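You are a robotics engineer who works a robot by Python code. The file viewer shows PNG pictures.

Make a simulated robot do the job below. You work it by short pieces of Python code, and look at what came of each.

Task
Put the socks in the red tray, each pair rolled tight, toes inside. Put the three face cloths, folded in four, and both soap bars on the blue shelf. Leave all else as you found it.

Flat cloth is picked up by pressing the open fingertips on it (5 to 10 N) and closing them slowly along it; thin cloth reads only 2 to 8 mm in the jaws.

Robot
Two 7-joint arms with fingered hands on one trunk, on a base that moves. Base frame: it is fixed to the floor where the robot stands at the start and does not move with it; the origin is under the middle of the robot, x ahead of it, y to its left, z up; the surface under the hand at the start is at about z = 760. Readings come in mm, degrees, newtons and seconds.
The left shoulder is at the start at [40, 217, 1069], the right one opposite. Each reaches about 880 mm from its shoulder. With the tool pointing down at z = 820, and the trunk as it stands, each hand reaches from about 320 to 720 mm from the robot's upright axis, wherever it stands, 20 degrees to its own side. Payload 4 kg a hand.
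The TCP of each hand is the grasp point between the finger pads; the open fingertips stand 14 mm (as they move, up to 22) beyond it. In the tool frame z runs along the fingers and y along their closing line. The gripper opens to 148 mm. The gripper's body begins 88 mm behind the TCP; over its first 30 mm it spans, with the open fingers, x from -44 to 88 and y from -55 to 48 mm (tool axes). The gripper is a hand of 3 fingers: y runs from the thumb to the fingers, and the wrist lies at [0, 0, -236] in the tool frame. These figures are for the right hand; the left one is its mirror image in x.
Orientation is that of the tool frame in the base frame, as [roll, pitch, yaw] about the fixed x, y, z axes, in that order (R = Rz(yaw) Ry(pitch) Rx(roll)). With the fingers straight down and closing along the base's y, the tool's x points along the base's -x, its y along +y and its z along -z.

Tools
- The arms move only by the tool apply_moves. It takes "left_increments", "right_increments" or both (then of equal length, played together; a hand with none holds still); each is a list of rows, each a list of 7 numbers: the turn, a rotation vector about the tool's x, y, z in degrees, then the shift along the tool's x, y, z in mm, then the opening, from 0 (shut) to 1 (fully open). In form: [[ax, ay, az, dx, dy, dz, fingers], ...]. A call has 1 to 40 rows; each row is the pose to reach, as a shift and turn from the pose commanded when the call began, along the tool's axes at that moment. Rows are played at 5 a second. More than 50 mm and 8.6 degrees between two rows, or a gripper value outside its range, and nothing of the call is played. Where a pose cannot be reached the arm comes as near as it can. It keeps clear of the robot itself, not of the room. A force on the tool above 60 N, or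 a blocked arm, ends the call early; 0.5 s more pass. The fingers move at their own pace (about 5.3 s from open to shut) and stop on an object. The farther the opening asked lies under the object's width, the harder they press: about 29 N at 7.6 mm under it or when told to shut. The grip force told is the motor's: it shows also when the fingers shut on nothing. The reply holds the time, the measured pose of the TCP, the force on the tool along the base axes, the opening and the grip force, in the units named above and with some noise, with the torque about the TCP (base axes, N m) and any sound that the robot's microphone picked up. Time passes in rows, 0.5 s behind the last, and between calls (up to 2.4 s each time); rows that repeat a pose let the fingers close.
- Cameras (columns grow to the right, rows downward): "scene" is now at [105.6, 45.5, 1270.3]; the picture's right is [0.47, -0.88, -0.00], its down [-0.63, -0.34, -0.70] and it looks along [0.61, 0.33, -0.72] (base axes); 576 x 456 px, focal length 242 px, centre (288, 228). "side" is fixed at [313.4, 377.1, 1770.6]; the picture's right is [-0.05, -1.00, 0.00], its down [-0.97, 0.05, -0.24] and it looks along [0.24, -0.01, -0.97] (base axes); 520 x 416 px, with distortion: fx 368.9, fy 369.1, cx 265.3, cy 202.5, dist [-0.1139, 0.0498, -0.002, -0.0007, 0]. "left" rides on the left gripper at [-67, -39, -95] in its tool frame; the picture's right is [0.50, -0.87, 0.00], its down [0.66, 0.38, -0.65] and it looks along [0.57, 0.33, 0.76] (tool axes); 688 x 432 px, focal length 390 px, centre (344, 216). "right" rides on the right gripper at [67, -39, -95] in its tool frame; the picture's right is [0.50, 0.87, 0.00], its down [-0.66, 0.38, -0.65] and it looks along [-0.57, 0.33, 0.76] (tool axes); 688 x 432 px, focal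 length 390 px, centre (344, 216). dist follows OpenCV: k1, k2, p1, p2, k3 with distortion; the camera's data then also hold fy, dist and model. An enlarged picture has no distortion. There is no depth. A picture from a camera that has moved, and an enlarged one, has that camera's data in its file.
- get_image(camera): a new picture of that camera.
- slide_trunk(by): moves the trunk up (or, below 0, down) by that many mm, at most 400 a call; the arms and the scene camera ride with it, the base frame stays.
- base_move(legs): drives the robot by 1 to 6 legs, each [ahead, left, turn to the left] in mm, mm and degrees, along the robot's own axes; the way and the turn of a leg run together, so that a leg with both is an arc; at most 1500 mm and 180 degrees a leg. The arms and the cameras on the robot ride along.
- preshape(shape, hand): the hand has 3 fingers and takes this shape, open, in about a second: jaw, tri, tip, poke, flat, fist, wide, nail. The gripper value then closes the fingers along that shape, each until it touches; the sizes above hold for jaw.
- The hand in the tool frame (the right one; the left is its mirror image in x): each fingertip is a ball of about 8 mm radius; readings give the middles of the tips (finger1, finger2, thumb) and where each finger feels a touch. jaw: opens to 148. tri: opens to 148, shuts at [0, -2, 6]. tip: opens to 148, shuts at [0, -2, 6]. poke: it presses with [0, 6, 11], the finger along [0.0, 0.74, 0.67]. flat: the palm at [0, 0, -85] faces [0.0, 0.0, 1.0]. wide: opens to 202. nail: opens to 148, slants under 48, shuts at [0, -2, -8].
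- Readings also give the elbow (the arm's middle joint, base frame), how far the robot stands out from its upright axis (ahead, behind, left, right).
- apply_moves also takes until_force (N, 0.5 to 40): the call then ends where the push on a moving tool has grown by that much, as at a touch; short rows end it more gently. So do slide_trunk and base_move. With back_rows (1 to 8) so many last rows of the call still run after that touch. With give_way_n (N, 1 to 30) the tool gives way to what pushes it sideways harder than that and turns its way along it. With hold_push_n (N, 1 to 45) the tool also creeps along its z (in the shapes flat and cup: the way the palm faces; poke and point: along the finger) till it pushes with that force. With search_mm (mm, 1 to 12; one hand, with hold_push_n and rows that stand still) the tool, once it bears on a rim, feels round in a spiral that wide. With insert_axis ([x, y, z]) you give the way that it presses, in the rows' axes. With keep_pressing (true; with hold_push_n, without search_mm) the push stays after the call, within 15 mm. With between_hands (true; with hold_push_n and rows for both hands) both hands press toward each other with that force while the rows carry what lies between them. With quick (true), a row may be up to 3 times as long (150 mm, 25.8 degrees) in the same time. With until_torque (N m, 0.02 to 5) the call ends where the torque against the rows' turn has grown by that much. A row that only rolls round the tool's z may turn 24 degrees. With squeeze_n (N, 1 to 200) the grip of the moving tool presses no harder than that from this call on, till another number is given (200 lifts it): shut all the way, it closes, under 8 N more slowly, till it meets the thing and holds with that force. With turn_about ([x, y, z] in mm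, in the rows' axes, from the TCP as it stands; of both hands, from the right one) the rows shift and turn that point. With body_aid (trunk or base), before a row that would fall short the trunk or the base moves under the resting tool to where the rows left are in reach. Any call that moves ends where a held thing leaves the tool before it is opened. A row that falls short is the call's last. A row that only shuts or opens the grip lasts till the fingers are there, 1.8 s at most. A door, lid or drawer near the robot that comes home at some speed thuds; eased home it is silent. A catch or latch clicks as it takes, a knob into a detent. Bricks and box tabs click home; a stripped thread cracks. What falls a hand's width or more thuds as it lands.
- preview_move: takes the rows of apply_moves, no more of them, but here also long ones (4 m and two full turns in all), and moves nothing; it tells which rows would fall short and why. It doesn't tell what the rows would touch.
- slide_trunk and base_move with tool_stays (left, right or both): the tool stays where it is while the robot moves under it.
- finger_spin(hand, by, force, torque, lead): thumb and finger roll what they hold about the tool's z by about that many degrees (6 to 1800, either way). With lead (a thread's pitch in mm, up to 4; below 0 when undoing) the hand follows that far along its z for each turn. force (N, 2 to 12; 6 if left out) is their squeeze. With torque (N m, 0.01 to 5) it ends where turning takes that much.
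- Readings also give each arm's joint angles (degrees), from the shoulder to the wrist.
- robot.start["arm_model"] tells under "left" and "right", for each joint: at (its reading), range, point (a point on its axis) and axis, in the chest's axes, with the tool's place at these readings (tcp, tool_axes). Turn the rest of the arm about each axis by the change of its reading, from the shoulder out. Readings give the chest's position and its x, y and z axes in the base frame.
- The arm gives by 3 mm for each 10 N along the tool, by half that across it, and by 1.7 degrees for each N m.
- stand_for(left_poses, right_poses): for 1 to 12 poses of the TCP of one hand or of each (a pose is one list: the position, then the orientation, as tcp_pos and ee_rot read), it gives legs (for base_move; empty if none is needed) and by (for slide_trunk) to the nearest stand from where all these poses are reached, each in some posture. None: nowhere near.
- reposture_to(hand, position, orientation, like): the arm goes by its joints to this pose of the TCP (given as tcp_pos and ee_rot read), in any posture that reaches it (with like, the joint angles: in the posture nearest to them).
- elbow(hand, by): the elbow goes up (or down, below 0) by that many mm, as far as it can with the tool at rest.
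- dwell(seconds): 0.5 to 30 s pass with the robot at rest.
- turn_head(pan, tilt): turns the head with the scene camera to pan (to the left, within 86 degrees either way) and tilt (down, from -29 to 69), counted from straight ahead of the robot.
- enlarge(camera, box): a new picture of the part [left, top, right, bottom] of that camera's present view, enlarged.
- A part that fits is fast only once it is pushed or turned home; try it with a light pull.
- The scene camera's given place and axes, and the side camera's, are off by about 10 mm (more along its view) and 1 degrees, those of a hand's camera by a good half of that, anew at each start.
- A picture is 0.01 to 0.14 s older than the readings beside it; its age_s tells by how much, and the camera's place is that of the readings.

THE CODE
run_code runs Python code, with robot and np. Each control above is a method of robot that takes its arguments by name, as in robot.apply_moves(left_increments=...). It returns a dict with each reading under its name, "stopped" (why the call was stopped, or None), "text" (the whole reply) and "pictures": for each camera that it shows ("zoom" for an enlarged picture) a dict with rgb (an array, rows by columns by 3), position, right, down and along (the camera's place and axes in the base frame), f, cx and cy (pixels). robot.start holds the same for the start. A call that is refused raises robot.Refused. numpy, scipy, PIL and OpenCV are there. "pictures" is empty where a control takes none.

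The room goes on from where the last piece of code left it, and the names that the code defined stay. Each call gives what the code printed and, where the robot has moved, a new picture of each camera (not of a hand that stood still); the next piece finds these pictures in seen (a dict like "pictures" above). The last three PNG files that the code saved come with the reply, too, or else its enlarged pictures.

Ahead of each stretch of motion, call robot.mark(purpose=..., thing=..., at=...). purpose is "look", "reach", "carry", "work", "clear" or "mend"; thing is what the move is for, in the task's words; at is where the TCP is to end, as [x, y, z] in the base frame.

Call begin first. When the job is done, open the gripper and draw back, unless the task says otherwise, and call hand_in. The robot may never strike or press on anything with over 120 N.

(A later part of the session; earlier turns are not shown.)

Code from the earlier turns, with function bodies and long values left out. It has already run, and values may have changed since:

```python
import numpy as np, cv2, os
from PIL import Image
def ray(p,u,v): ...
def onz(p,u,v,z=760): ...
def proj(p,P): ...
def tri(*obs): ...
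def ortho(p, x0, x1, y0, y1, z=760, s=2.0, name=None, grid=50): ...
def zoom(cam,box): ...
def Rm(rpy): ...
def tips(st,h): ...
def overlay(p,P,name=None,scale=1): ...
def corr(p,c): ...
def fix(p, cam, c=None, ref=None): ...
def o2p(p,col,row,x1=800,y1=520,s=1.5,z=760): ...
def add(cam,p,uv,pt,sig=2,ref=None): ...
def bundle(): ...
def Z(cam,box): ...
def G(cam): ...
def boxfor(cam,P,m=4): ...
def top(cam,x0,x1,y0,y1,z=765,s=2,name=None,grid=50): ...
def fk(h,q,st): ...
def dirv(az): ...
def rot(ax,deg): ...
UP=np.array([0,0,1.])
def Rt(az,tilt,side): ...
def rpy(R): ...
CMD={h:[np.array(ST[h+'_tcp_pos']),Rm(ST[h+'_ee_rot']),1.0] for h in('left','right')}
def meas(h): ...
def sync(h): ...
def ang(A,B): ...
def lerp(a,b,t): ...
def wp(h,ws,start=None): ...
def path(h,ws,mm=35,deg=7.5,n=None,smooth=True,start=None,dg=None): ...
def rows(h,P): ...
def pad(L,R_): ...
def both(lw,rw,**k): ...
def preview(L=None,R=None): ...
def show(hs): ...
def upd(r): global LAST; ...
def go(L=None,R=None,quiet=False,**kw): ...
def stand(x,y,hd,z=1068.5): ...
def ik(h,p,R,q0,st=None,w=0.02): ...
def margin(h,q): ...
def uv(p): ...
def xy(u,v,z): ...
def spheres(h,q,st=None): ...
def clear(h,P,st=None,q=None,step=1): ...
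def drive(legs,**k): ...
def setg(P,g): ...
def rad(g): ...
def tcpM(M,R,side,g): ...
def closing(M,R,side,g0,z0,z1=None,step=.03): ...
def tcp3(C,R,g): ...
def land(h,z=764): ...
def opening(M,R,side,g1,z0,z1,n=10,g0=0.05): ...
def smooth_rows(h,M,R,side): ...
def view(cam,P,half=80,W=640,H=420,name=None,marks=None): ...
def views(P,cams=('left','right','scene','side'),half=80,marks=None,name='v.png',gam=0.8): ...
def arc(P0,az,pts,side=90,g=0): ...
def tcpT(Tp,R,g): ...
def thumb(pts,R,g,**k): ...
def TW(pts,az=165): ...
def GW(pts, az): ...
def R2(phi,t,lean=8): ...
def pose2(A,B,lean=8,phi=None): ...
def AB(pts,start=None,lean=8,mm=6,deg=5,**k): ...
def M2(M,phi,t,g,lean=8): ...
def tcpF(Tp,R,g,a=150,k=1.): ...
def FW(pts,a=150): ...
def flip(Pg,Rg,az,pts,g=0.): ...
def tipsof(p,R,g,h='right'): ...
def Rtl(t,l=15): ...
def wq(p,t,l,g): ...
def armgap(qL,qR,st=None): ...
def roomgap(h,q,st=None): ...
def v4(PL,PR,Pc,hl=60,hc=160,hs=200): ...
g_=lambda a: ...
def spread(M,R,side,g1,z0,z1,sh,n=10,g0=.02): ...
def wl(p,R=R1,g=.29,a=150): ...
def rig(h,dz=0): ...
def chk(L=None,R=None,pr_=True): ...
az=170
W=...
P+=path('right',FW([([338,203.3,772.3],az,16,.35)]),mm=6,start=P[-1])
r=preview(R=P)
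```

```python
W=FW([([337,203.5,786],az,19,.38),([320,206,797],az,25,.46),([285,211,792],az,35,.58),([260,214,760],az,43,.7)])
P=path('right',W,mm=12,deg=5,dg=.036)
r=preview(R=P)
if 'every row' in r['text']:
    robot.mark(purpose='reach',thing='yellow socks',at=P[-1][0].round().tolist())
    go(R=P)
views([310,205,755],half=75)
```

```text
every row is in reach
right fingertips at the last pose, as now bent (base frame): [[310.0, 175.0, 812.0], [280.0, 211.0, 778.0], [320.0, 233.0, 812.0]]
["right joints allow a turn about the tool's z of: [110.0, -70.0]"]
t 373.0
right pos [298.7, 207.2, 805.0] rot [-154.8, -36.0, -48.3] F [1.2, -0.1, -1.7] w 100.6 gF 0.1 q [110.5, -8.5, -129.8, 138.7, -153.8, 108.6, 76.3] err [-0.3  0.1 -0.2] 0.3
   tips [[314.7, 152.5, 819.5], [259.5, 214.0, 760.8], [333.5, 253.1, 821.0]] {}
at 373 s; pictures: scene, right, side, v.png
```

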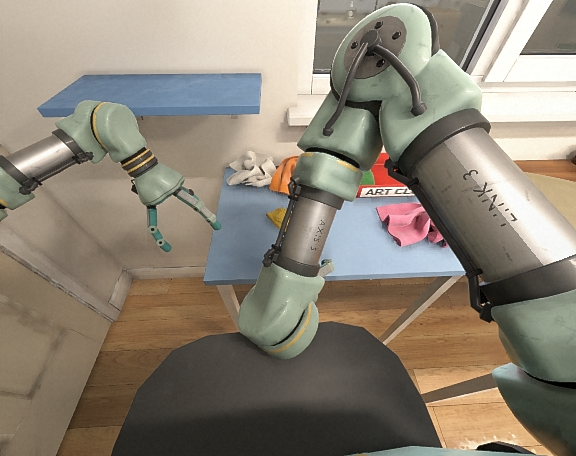

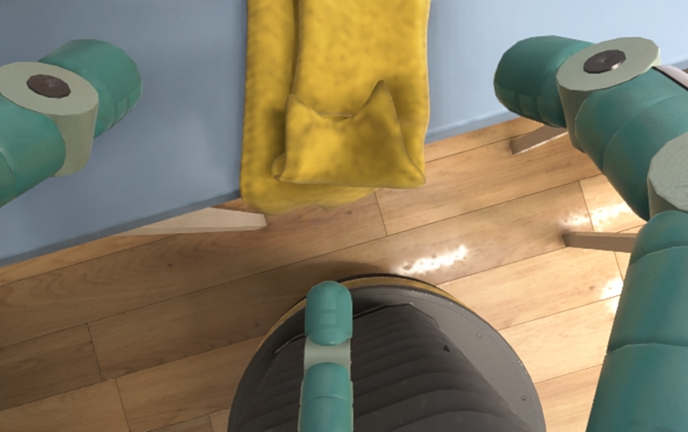

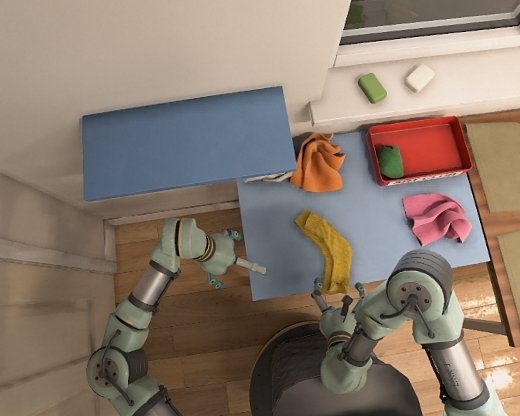

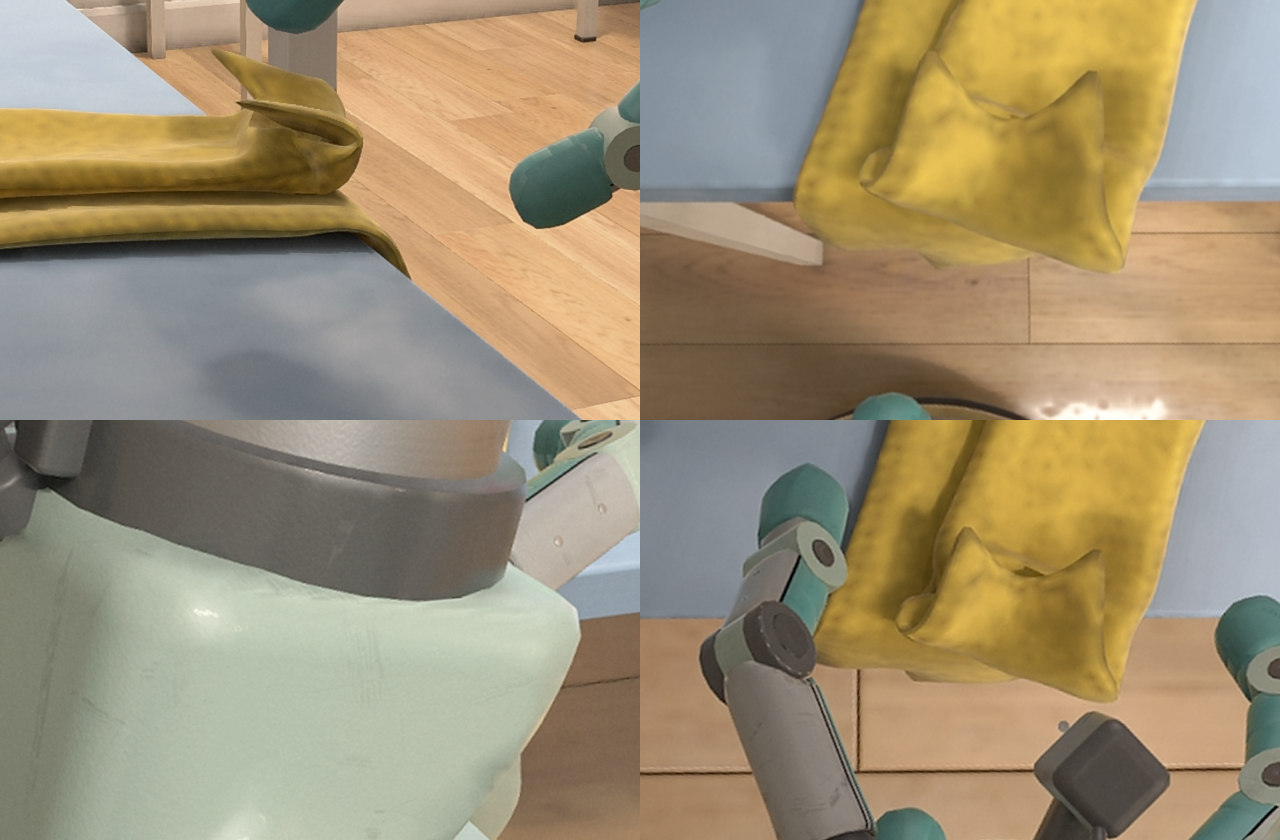

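```python
W=FW([([258,219,725],az,43,.86),([268,222,695],az,43,.98),([310,218,694],az,43,.98)])
P=path('right',W,mm=12,deg=5,dg=.036)
W=FW([([311,218,722],az,43,.88),([299,217,738],az,43,.75),([288,216,750],az,43,.62),([284,215,759],az,43,.5)])
P+=path('right',W,mm=8,deg=5,dg=.036,start=P[-1])
for w in P[::2]: print(round(w[2],2),tipsof(*w).round().tolist())
r=preview(R=P);c=chk(R=P)
if 'every row' in r['text']:
    robot.mark(purpose='reach',thing='yellow socks',at=P[-1][0].round().tolist())
    go(R=P)
views([305,208,762],half=75)
```

```text
0.74 [[318.0, 150.0, 816.0], [260.0, 215.0, 752.0], [336.0, 256.0, 816.0]]
0.81 [[322.0, 147.0, 806.0], [259.0, 217.0, 737.0], [342.0, 262.0, 806.0]]
0.88 [[328.0, 143.0, 795.0], [260.0, 219.0, 721.0], [350.0, 268.0, 795.0]]
0.95 [[339.0, 140.0, 783.0], [267.0, 221.0, 703.0], [363.0, 273.0, 783.0]]
0.98 [[362.0, 136.0, 777.0], [287.0, 220.0, 695.0], [386.0, 274.0, 777.0]]
0.98 [[385.0, 134.0, 776.0], [310.0, 218.0, 694.0], [409.0, 271.0, 776.0]]
0.91 [[381.0, 139.0, 789.0], [310.0, 218.0, 712.0], [403.0, 268.0, 789.0]]
0.84 [[373.0, 144.0, 798.0], [307.0, 218.0, 726.0], [394.0, 264.0, 798.0]]
0.78 [[362.0, 149.0, 802.0], [301.0, 217.0, 735.0], [382.0, 261.0, 802.0]]
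0.71 [[351.0, 154.0, 804.0], [295.0, 217.0, 742.0], [370.0, 257.0, 804.0]]
0.64 [[341.0, 159.0, 805.0], [290.0, 216.0, 748.0], [358.0, 253.0, 805.0]]
0.57 [[333.0, 163.0, 805.0], [286.0, 216.0, 754.0], [348.0, 249.0, 805.0]]
0.5 [[326.0, 168.0, 805.0], [284.0, 215.0, 759.0], [339.0, 245.0, 805.0]]
every row is in reach
right fingertips at the last pose, as now bent (base frame): [[328.0, 155.0, 809.0], [274.0, 216.0, 749.0], [347.0, 257.0, 810.0]]
arms (179, 'palm', 'wrist2', 10) room (25, 'palm', 'table', 'right', 10) qL [  83.   39.  -80.   82. -103.  107.    9.] qR [ 109.   -8. -132.  135. -154.  106.   75.]
["right joints allow a turn about the tool's z of: [110.0, -70.0]"]
t 378.5
right pos [311.9, 210.5, 793.8] rot [-154.9, -35.9, -48.2] F [1.8, -0.6, -1.4] w 71.0 gF 0.0 q [109.8, -8.0, -131.9, 136.0, -154.4, 105.8, 75.8] err [-0.5  0.5 -0.3] 0.3
   tips [[324.2, 171.9, 803.8], [285.3, 215.2, 762.2], [336.9, 245.0, 805.0]] {}
at 379 s; pictures: scene, right, side, v.png
```

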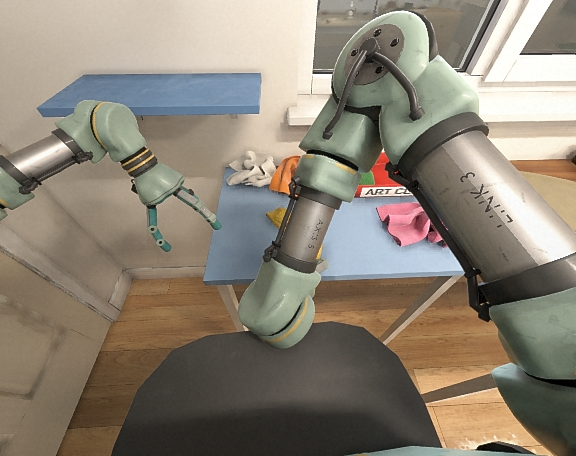

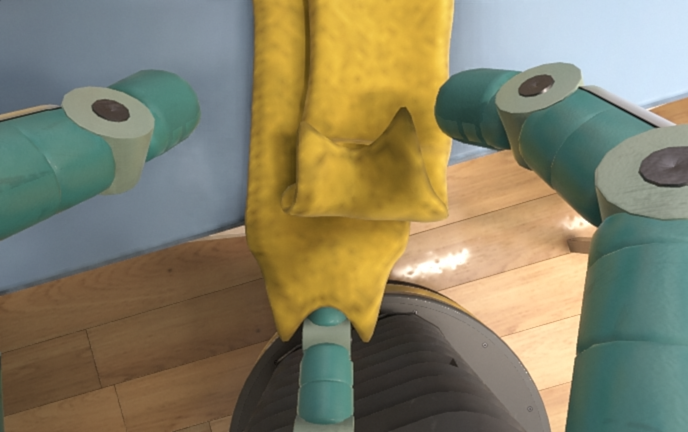

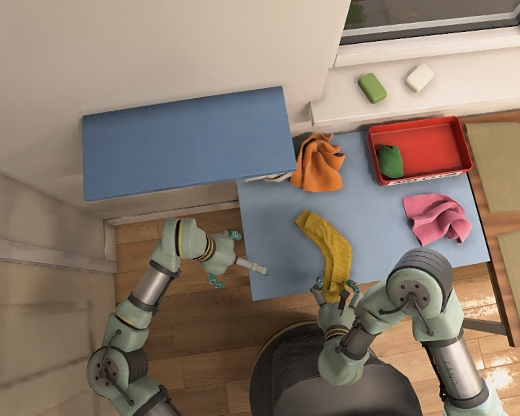

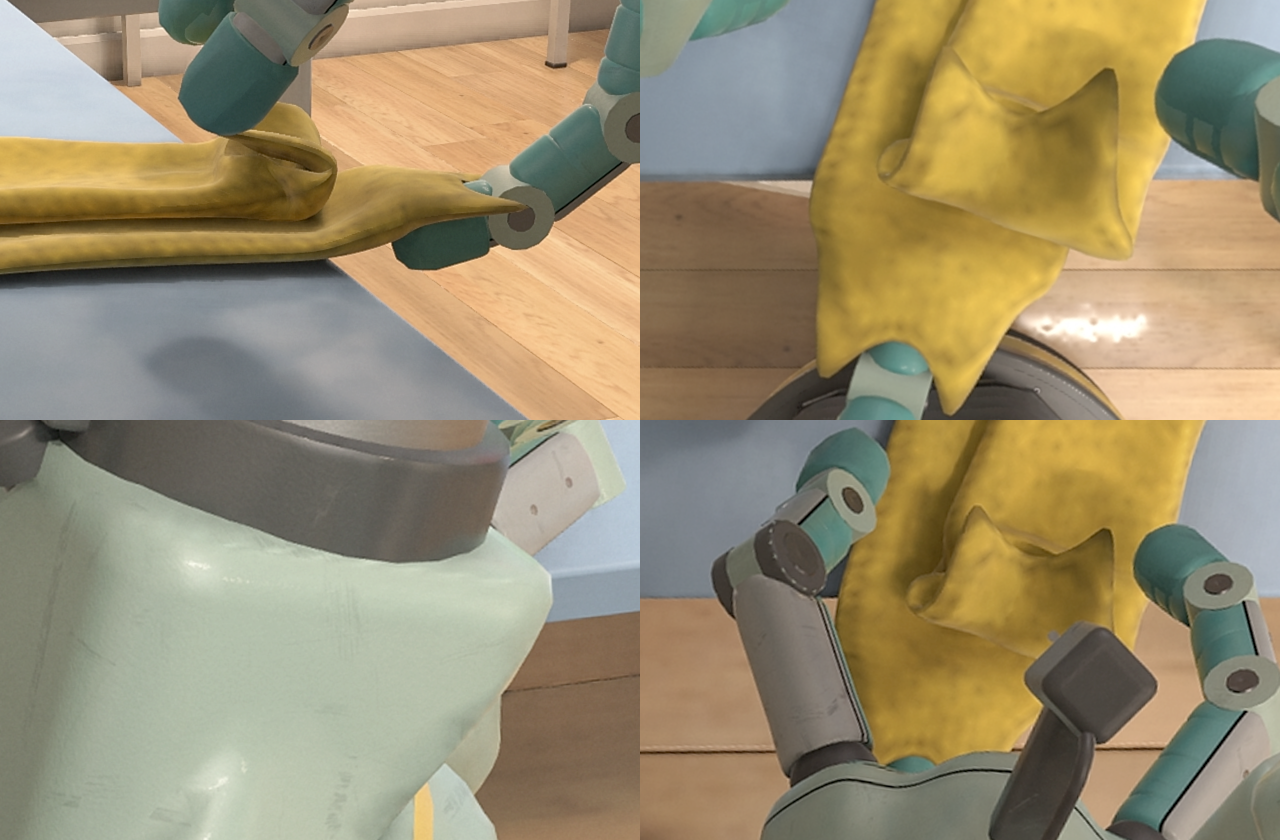

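```python
W=FW([([292,212,765],az,43,.42),([298,209,771],az,43,.3),([302,208,774],az,43,.17),([302,208,774],az,43,.07)])
P=path('right',W,mm=6,dg=.033)
P+=[[P[-1][0],P[-1][1],0.]]*3
robot.mark(purpose='reach',thing='yellow socks',at=P[-1][0].round().tolist())
go(R=P,squeeze_n=4)
views([315,205,778],half=70)
```

```text
['left_mean force: [-0.19, 0.12, 0.35]', 'right_mean force: [1.22, 0.15, -1.41]', "right joints allow a turn about the tool's z of: [110.0, -70.0]"]
t 383.9
right pos [307.0, 207.4, 787.1] rot [-154.9, -35.9, -48.2] F [1.0, -0.1, -1.3] w 12.5 gF 3.7 q [108.7, -8.8, -132.8, 136.6, -155.7, 106.7, 77.0] err [-0.5  0.4 -0.3] 0.3
   tips [[312.5, 199.5, 787.8], [301.9, 208.3, 777.8], [314.5, 215.4, 788.2]] {}
at 384 s; pictures: scene, right, side, v.png
```

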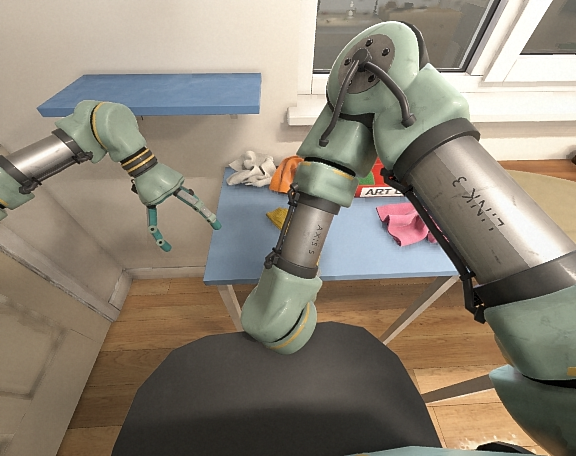

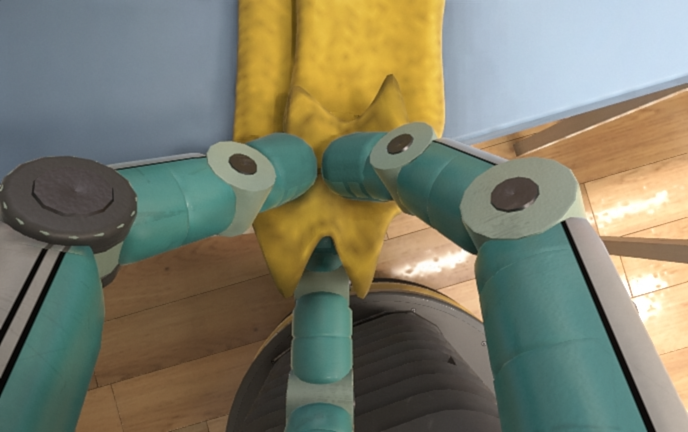

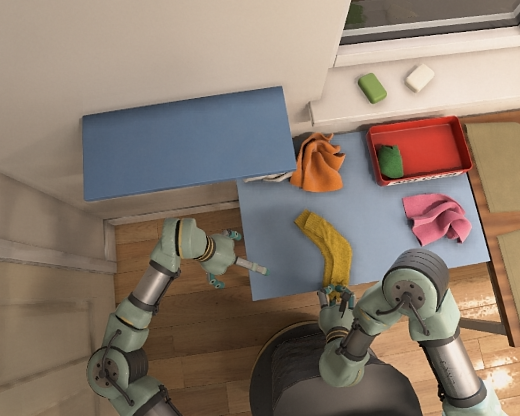

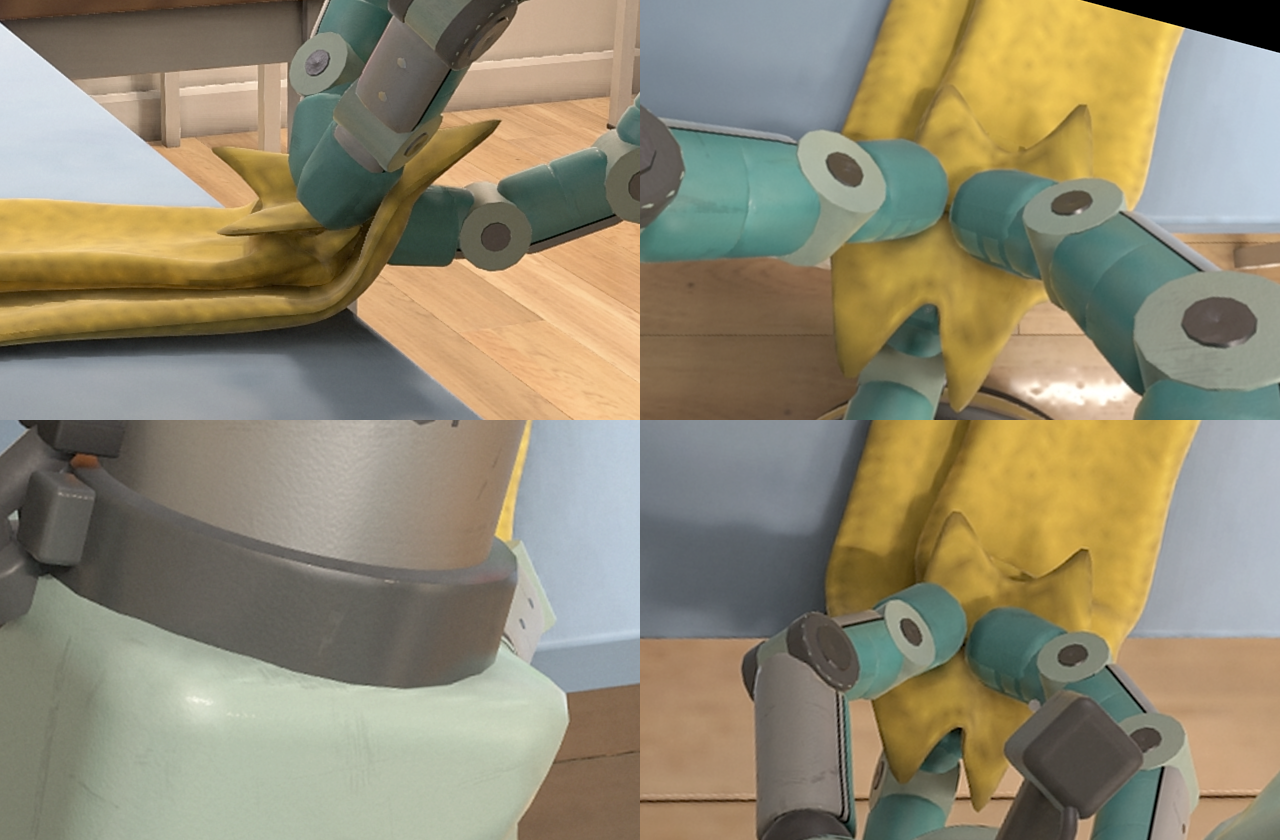

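```python
W=[([318,206,803],Rt(az,20,150),0),([330,204,813],Rt(az,-8,150),0),([340,202,811],Rt(az,-33,150),0),([348,201,800],Rt(az,-42,150),0),([352,200,790],Rt(az,-42,150),0)]
P=path('right',W,mm=8,deg=6.5)
r=preview(R=P)
if 'every row' in r['text']:
    robot.mark(purpose='work',thing='yellow socks',at=P[-1][0].round().tolist())
    go(R=P)
views([345,200,778],half=70)
```

```text
every row is in reach
right fingertips at the last pose, as now bent (base frame): [[351.0, 193.0, 784.0], [342.0, 202.0, 794.0], [354.0, 208.0, 784.0]]
["right joints allow a turn about the tool's z of: [210.0, -140.0]"]
t 387.4
right pos [352.0, 199.6, 789.4] rot [155.9, 35.5, -47.9] F [-0.6, 0.9, 2.5] w 11.6 gF 3.8 q [91.5, 20.2, -113.4, 72.6, -75.0, 104.0, -31.2] err [ 0.  -0.4 -0.6] 0.2
   tips [[352.1, 192.6, 782.7], [342.4, 201.3, 793.8], [355.2, 208.4, 783.6]] {}
at 388 s; pictures: scene, right, side, v.png
```

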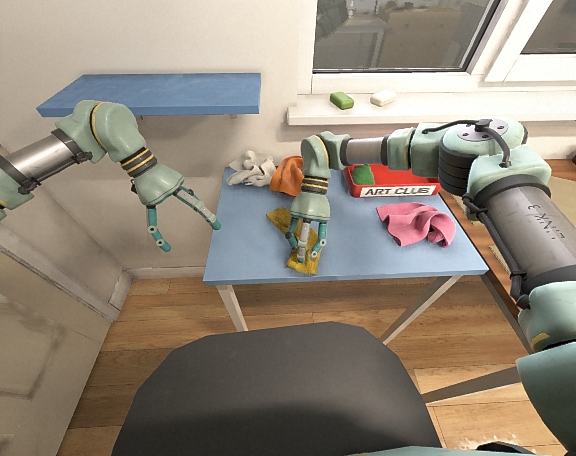

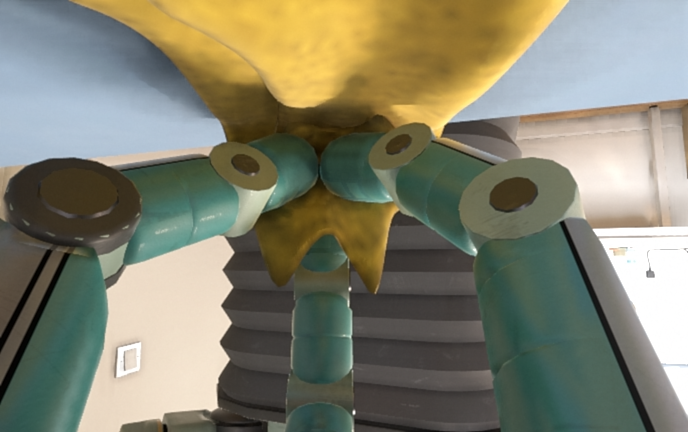

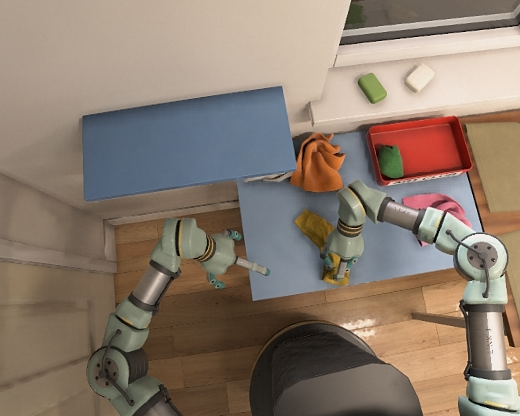

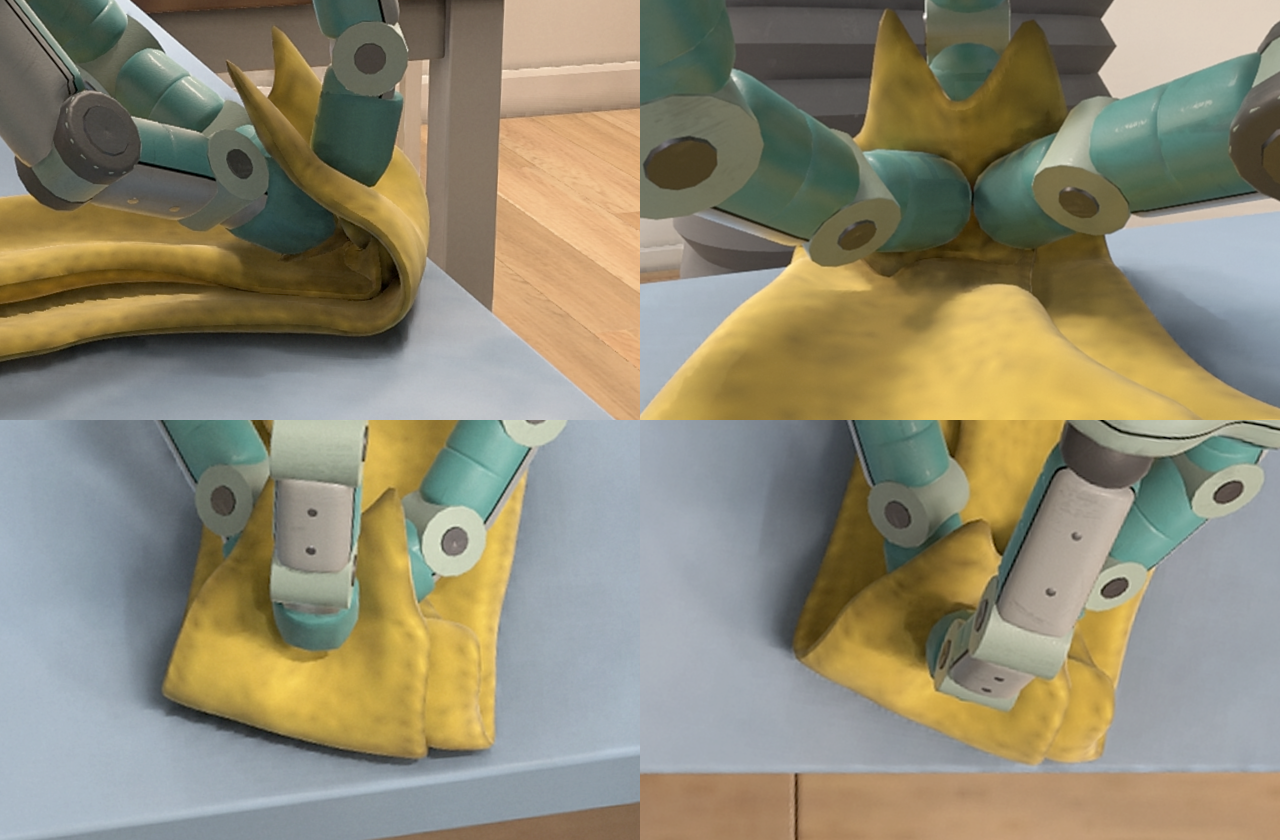

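```python
W=FW([([345,201,797],az,-36,.14),([348,200.5,798],az,-26,.23),([351,200,795],az,-17,.32),([352,200,787],az,-4,.37),([351,200,779],az,8,.37),([350,200,773.5],az,13,.37)])
P=path('right',W,mm=5,deg=5,dg=.036)
P+=path('right',FW([([320,204,773.5],az,17,.37)]),mm=6,start=P[-1])
r=preview(R=P)
if 'every row' in r['text']:
    robot.mark(purpose='work',thing='yellow socks',at=P[-1][0].round().tolist())
    go(R=P)
views([325,200,772],half=70)
```

```text
every row is in reach
right fingertips at the last pose, as now bent (base frame): [[356.0, 190.0, 787.0], [343.0, 200.0, 783.0], [359.0, 206.0, 787.0]]
["right joints allow a turn about the tool's z of: [160.0, -230.0]"]
t 392.3
right pos [352.1, 198.3, 791.5] rot [-170.9, -14.6, -41.4] F [1.6, 0.4, 3.2] w 55.4 gF 0.0 q [108.3, 16.7, -122.6, 123.3, -128.3, 80.0, 46.1] err [ 0.5 -0.1  1.9] 0.4
   tips [[365.0, 165.7, 791.0], [320.6, 204.5, 776.2], [376.0, 225.9, 790.6]] {}
at 392 s; pictures: scene, right, side, v.png
```

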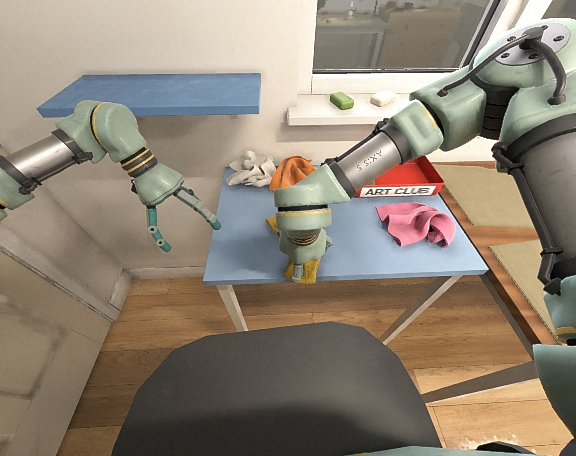

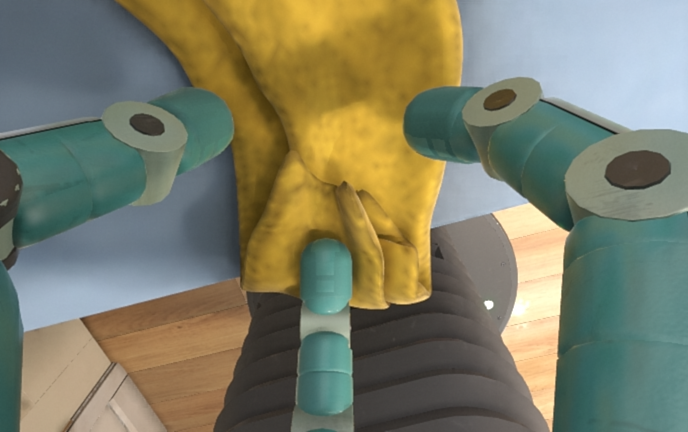

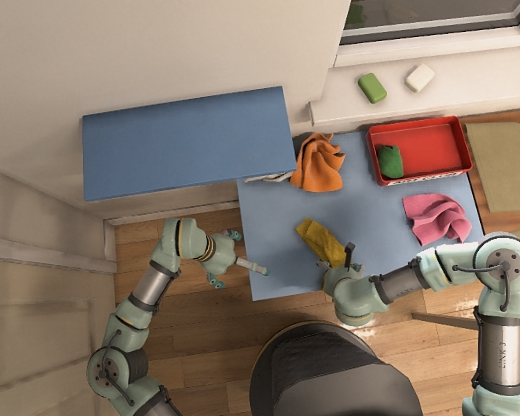

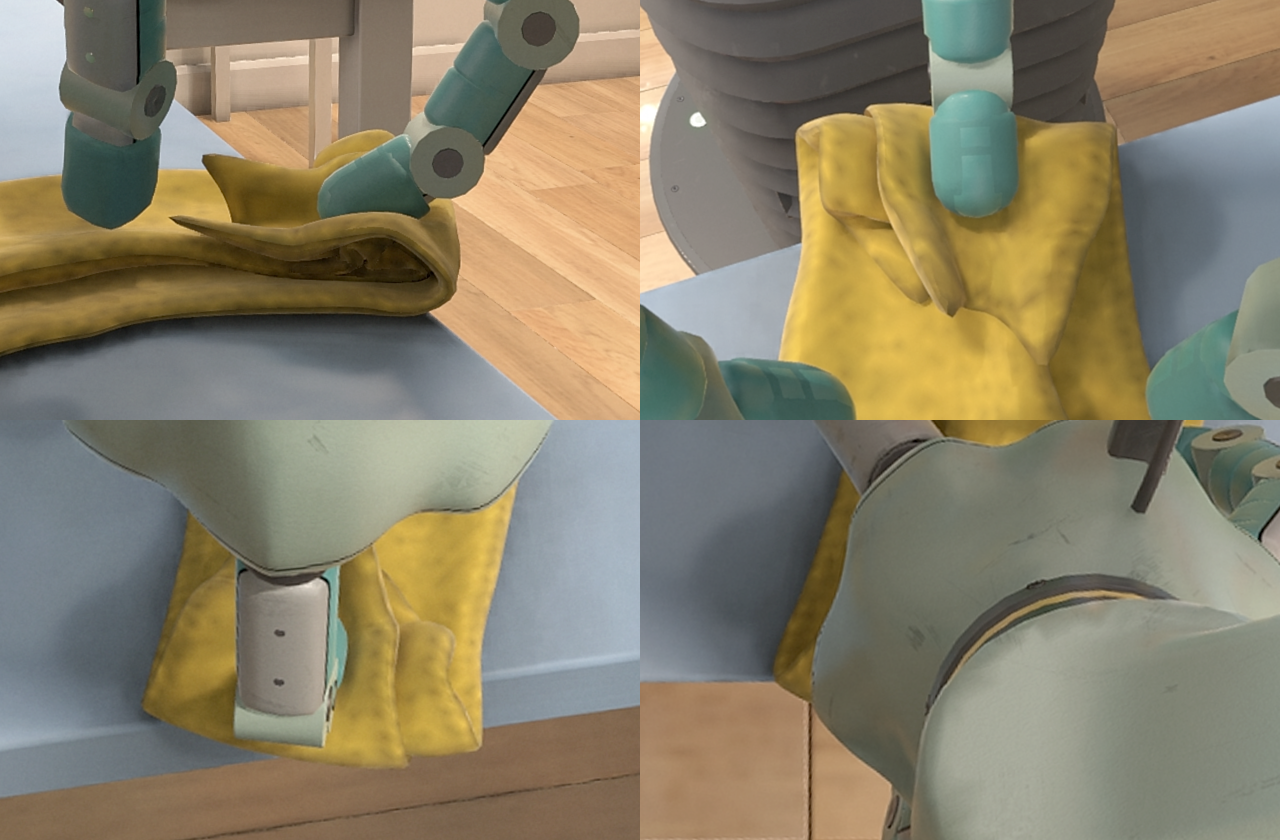

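```python
P=path('right',FW([([322,204,792],az,18,.39)]),mm=9)
W=FW([([316,205,802],az,22,.42),([290,208,801],az,30,.48),([270,211,780],az,40,.52),([274,210,748],az,43,.54),([301,205,747],az,43,.54)])
P+=path('right',W,mm=12,deg=5,dg=.036,start=P[-1])
r=preview(R=P)
if 'every row' in r['text']:
    robot.mark(purpose='reach',thing='yellow socks',at=P[-1][0].round().tolist())
    go(R=P)
views([325,200,772],half=70)
Image.fromarray(g_(top('side',260,540,130,330,z=768,s=3,grid=20)[0])).save('t.png')
```

```text
every row is in reach
right fingertips at the last pose, as now bent (base frame): [[343.0, 167.0, 791.0], [310.0, 204.0, 755.0], [353.0, 227.0, 791.0]]
["right joints allow a turn about the tool's z of: [110.0, -270.0]"]
t 395.7
right pos [331.4, 199.5, 783.8] rot [-154.8, -36.1, -48.4] F [0.7, 0.5, -1.1] w 78.9 gF 0.0 q [109.4, -6.0, -135.7, 134.6, -156.5, 102.5, 76.0] err [-0.1 -0.1 -0.3] 0.2
   tips [[345.8, 156.4, 797.0], [300.5, 204.3, 746.9], [359.2, 237.1, 795.2]] {}
at 397 s; pictures: scene, right, side, v.png, t.png
```

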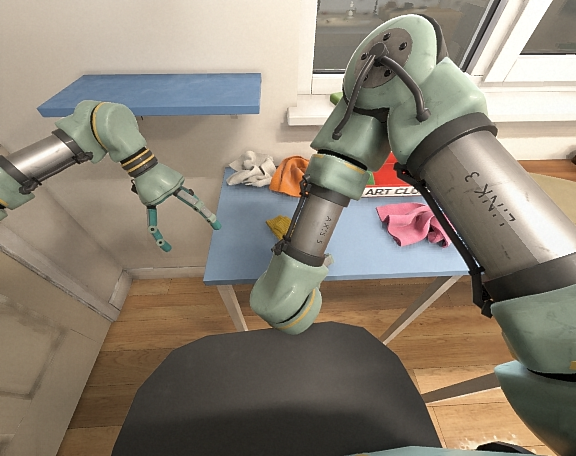

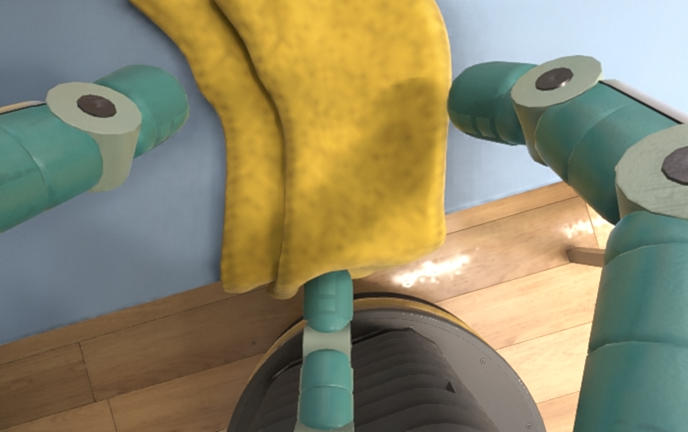

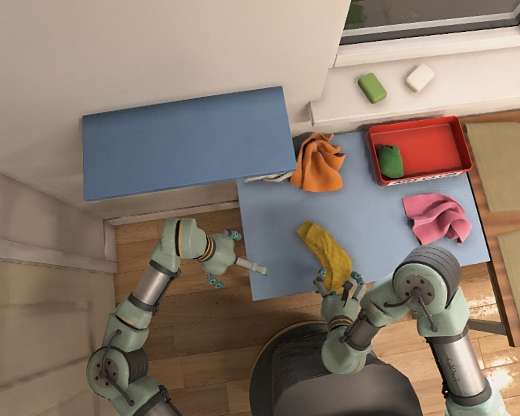

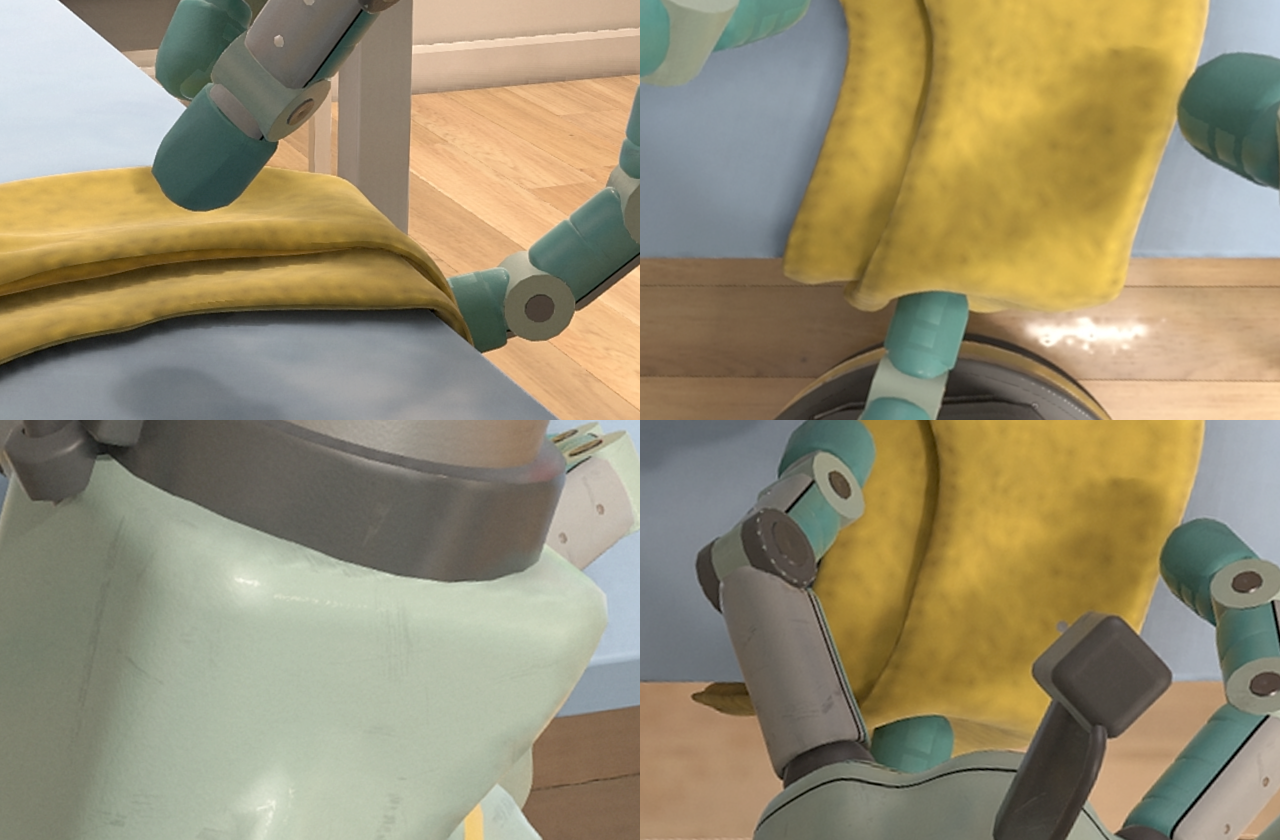

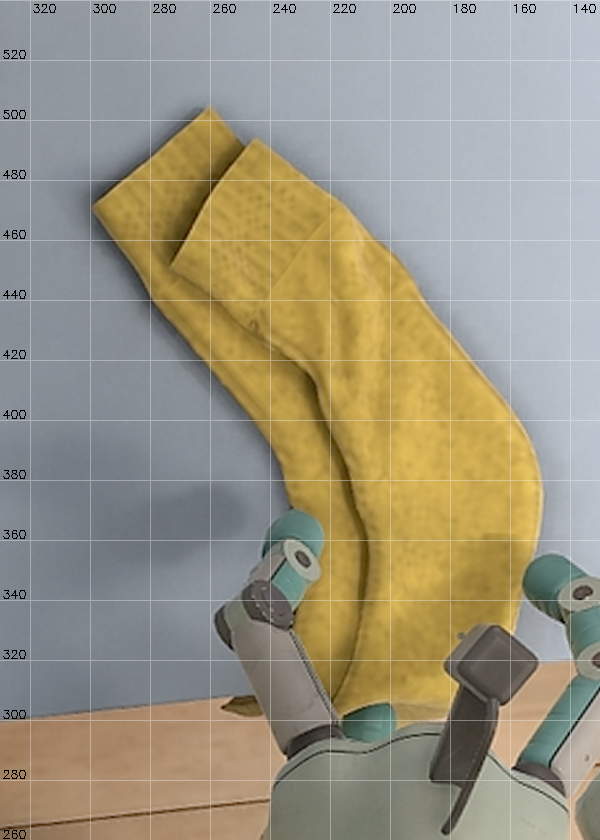

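```python
RPn=Rt(105,28,210);Mn=np.array([437,221,0.]);gn=.18
lw=[(np.array([425,320,835.]),lerp(CMD['left'],[0,RPn,0],.7)[1],.4),(tcpM(Mn+[2,8,800],RPn,210,gn),RPn,gn)]
P=path('left',lw,mm=20,deg=6,dg=.04)
P+=path('left',[(tcpM(Mn+UP*771.3,RPn,210,gn),RPn,gn)],mm=7,start=P[-1])
print(len(P),tipsof(*P[-1],'left').round())
r=preview(L=P);c=chk(L=P)
if 'every row' in r['text'] and min(c)>15:
    robot.mark(purpose='mend',thing='yellow socks',at=P[-1][0].round().tolist())
    go(L=P)
views([380,210,765],half=120)
```

```text
23 [[419. 216. 771.]
 [444. 194. 786.]
 [455. 226. 771.]]
every row is in reach
left fingertips at the last pose, as now bent (base frame): [[368.0, 226.0, 759.0], [456.0, 147.0, 812.0], [493.0, 260.0, 759.0]]
arms (51, 'palm', 'cam', 18) room (38, 'wrist2', 'shelf', 'left', 0) qL [  71.   14.  -74.   85. -126.   86.   77.] qR [ 109.   -6. -136.  135. -156.  102.   76.]
["left joints allow a turn about the tool's z of: [260.0, -120.0]"]
t 401.9
left pos [438.5, 213.8, 782.5] rot [165.1, -24.1, -41.9] F [-0.6, 1.3, 2.8] w 26.1 gF 0.0 q [71.5, 14.0, -75.3, 86.6, -125.6, 84.8, 78.5] err [-0.2 -0.8  0.9] 0.1
   tips [[419.3, 215.2, 772.3], [444.3, 193.4, 786.7], [454.3, 224.2, 773.1]] {}
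at 402 s; pictures: scene, left, side, v.png
```

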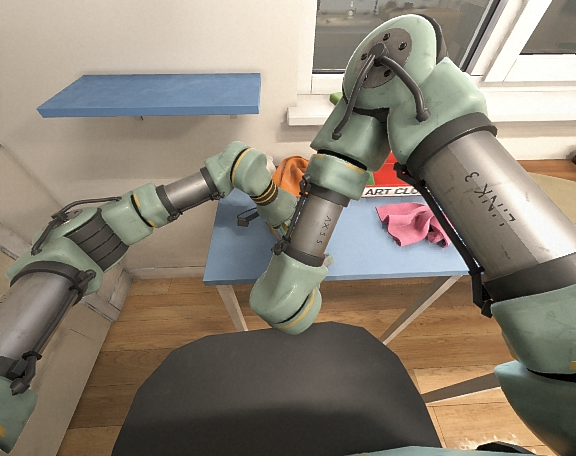

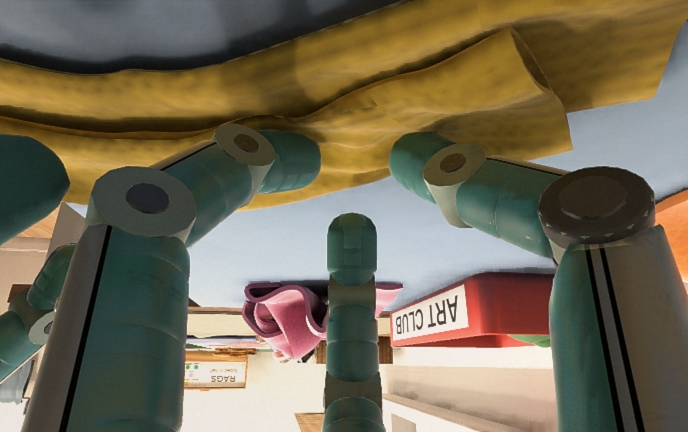

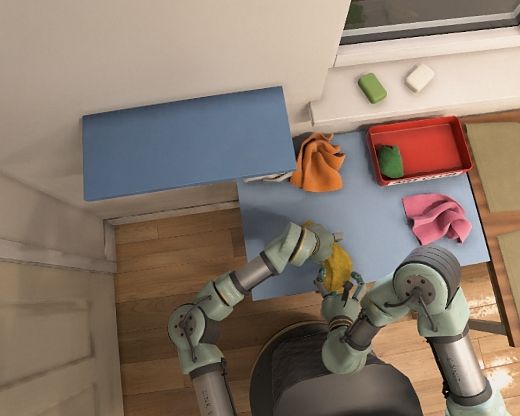

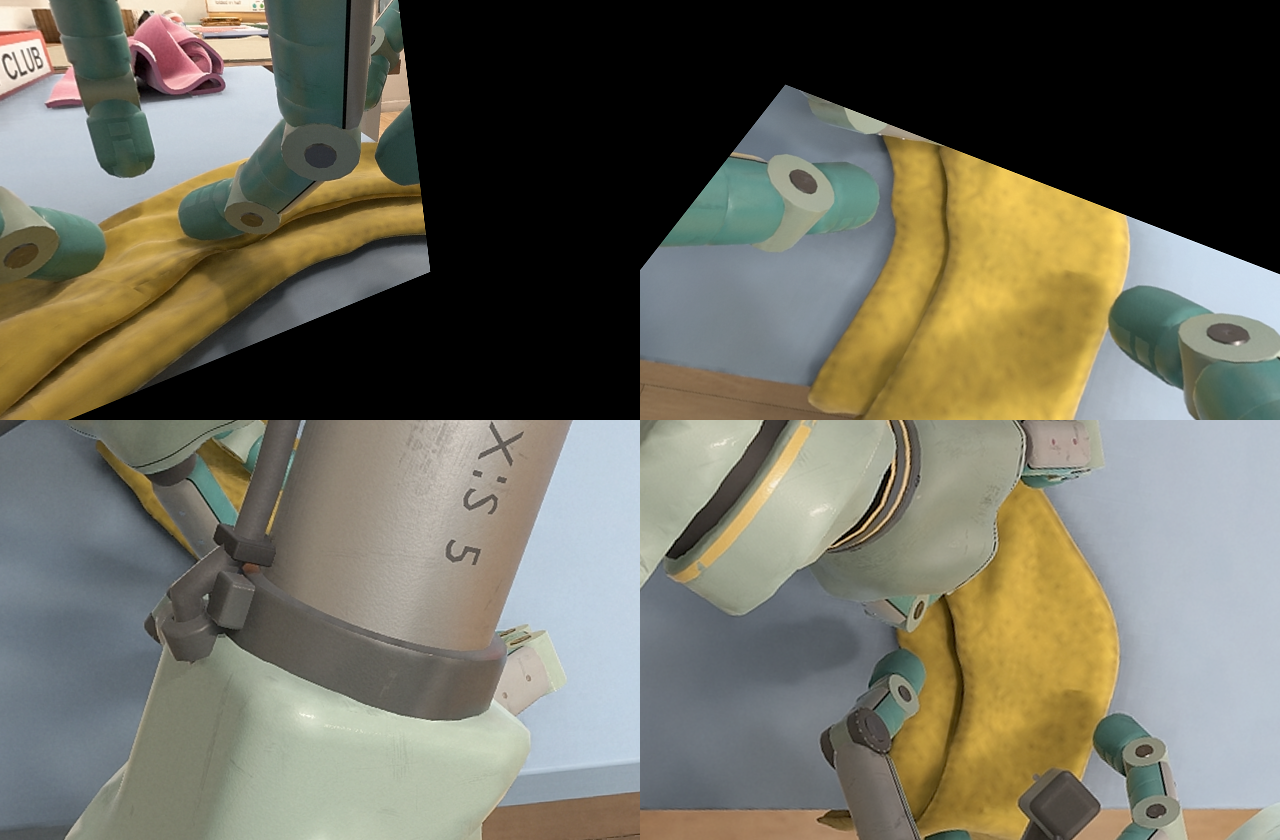

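```python
PR=path('right',FW([([258,211,748],az,43,.64)]),mm=10,dg=.036)
pl,Rl,gl=CMD['left']
PL=[[pl,Rl,gl]]*3+path('left',[(pl+dirv(-8)*45,Rl,gl)],mm=6)
r=preview(L=PL,R=PR);c=chk(L=PL,R=PR)
if 'every row' in r['text'] and min(c)>15:
    robot.mark(purpose='mend',thing='yellow socks',at=PL[-1][0].round().tolist())
    go(L=PL,R=PR)
views([320,205,758],cams=('right','side'),half=80)
Image.fromarray(g_(top('side',260,540,130,330,z=765,s=3,grid=20)[0])).save('t.png')
```

```text
every row is in reach
left fingertips at the last pose, as now bent (base frame): [[464.0, 209.0, 772.0], [489.0, 188.0, 786.0], [499.0, 219.0, 772.0]]
right fingertips at the last pose, as now bent (base frame): [[307.0, 161.0, 802.0], [263.0, 210.0, 753.0], [322.0, 242.0, 802.0]]
arms (55, 'palm', 'cam', 0) room (21, 'wrist2', 'shelf', 'left', 10) qL [  73.    8.  -75.   71. -122.   84.   69.] qR [ 109.  -11. -133.  137. -154.  107.   79.]
["left joints allow a turn about the tool's z of: [240.0, -120.0]", "right joints allow a turn about the tool's z of: [100.0, -60.0]"]
t 404.4
left pos [482.4, 207.4, 782.4] rot [165.0, -24.0, -42.0] F [-1.7, 0.8, 5.3] w 25.8 gF 0.0 q [73.5, 8.6, -75.0, 72.2, -121.8, 84.1, 69.6] err [-0.9 -1.   0.8] 0.2
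   tips [[463.9, 208.8, 772.2], [488.2, 187.0, 786.6], [498.2, 217.7, 773.0]] {}
right pos [293.7, 204.2, 789.9] rot [-154.8, -36.1, -48.5] F [1.9, 0.0, -1.8] w 92.8 gF 0.2 q [109.1, -10.9, -132.5, 138.4, -154.9, 108.1, 79.7] err [-0.1 -0.5 -0.2] 0.2
   tips [[309.1, 153.9, 804.2], [258.0, 210.9, 747.7], [325.5, 246.3, 804.3]] {}
at 405 s; pictures: scene, right, left, side, v.png, t.png
```

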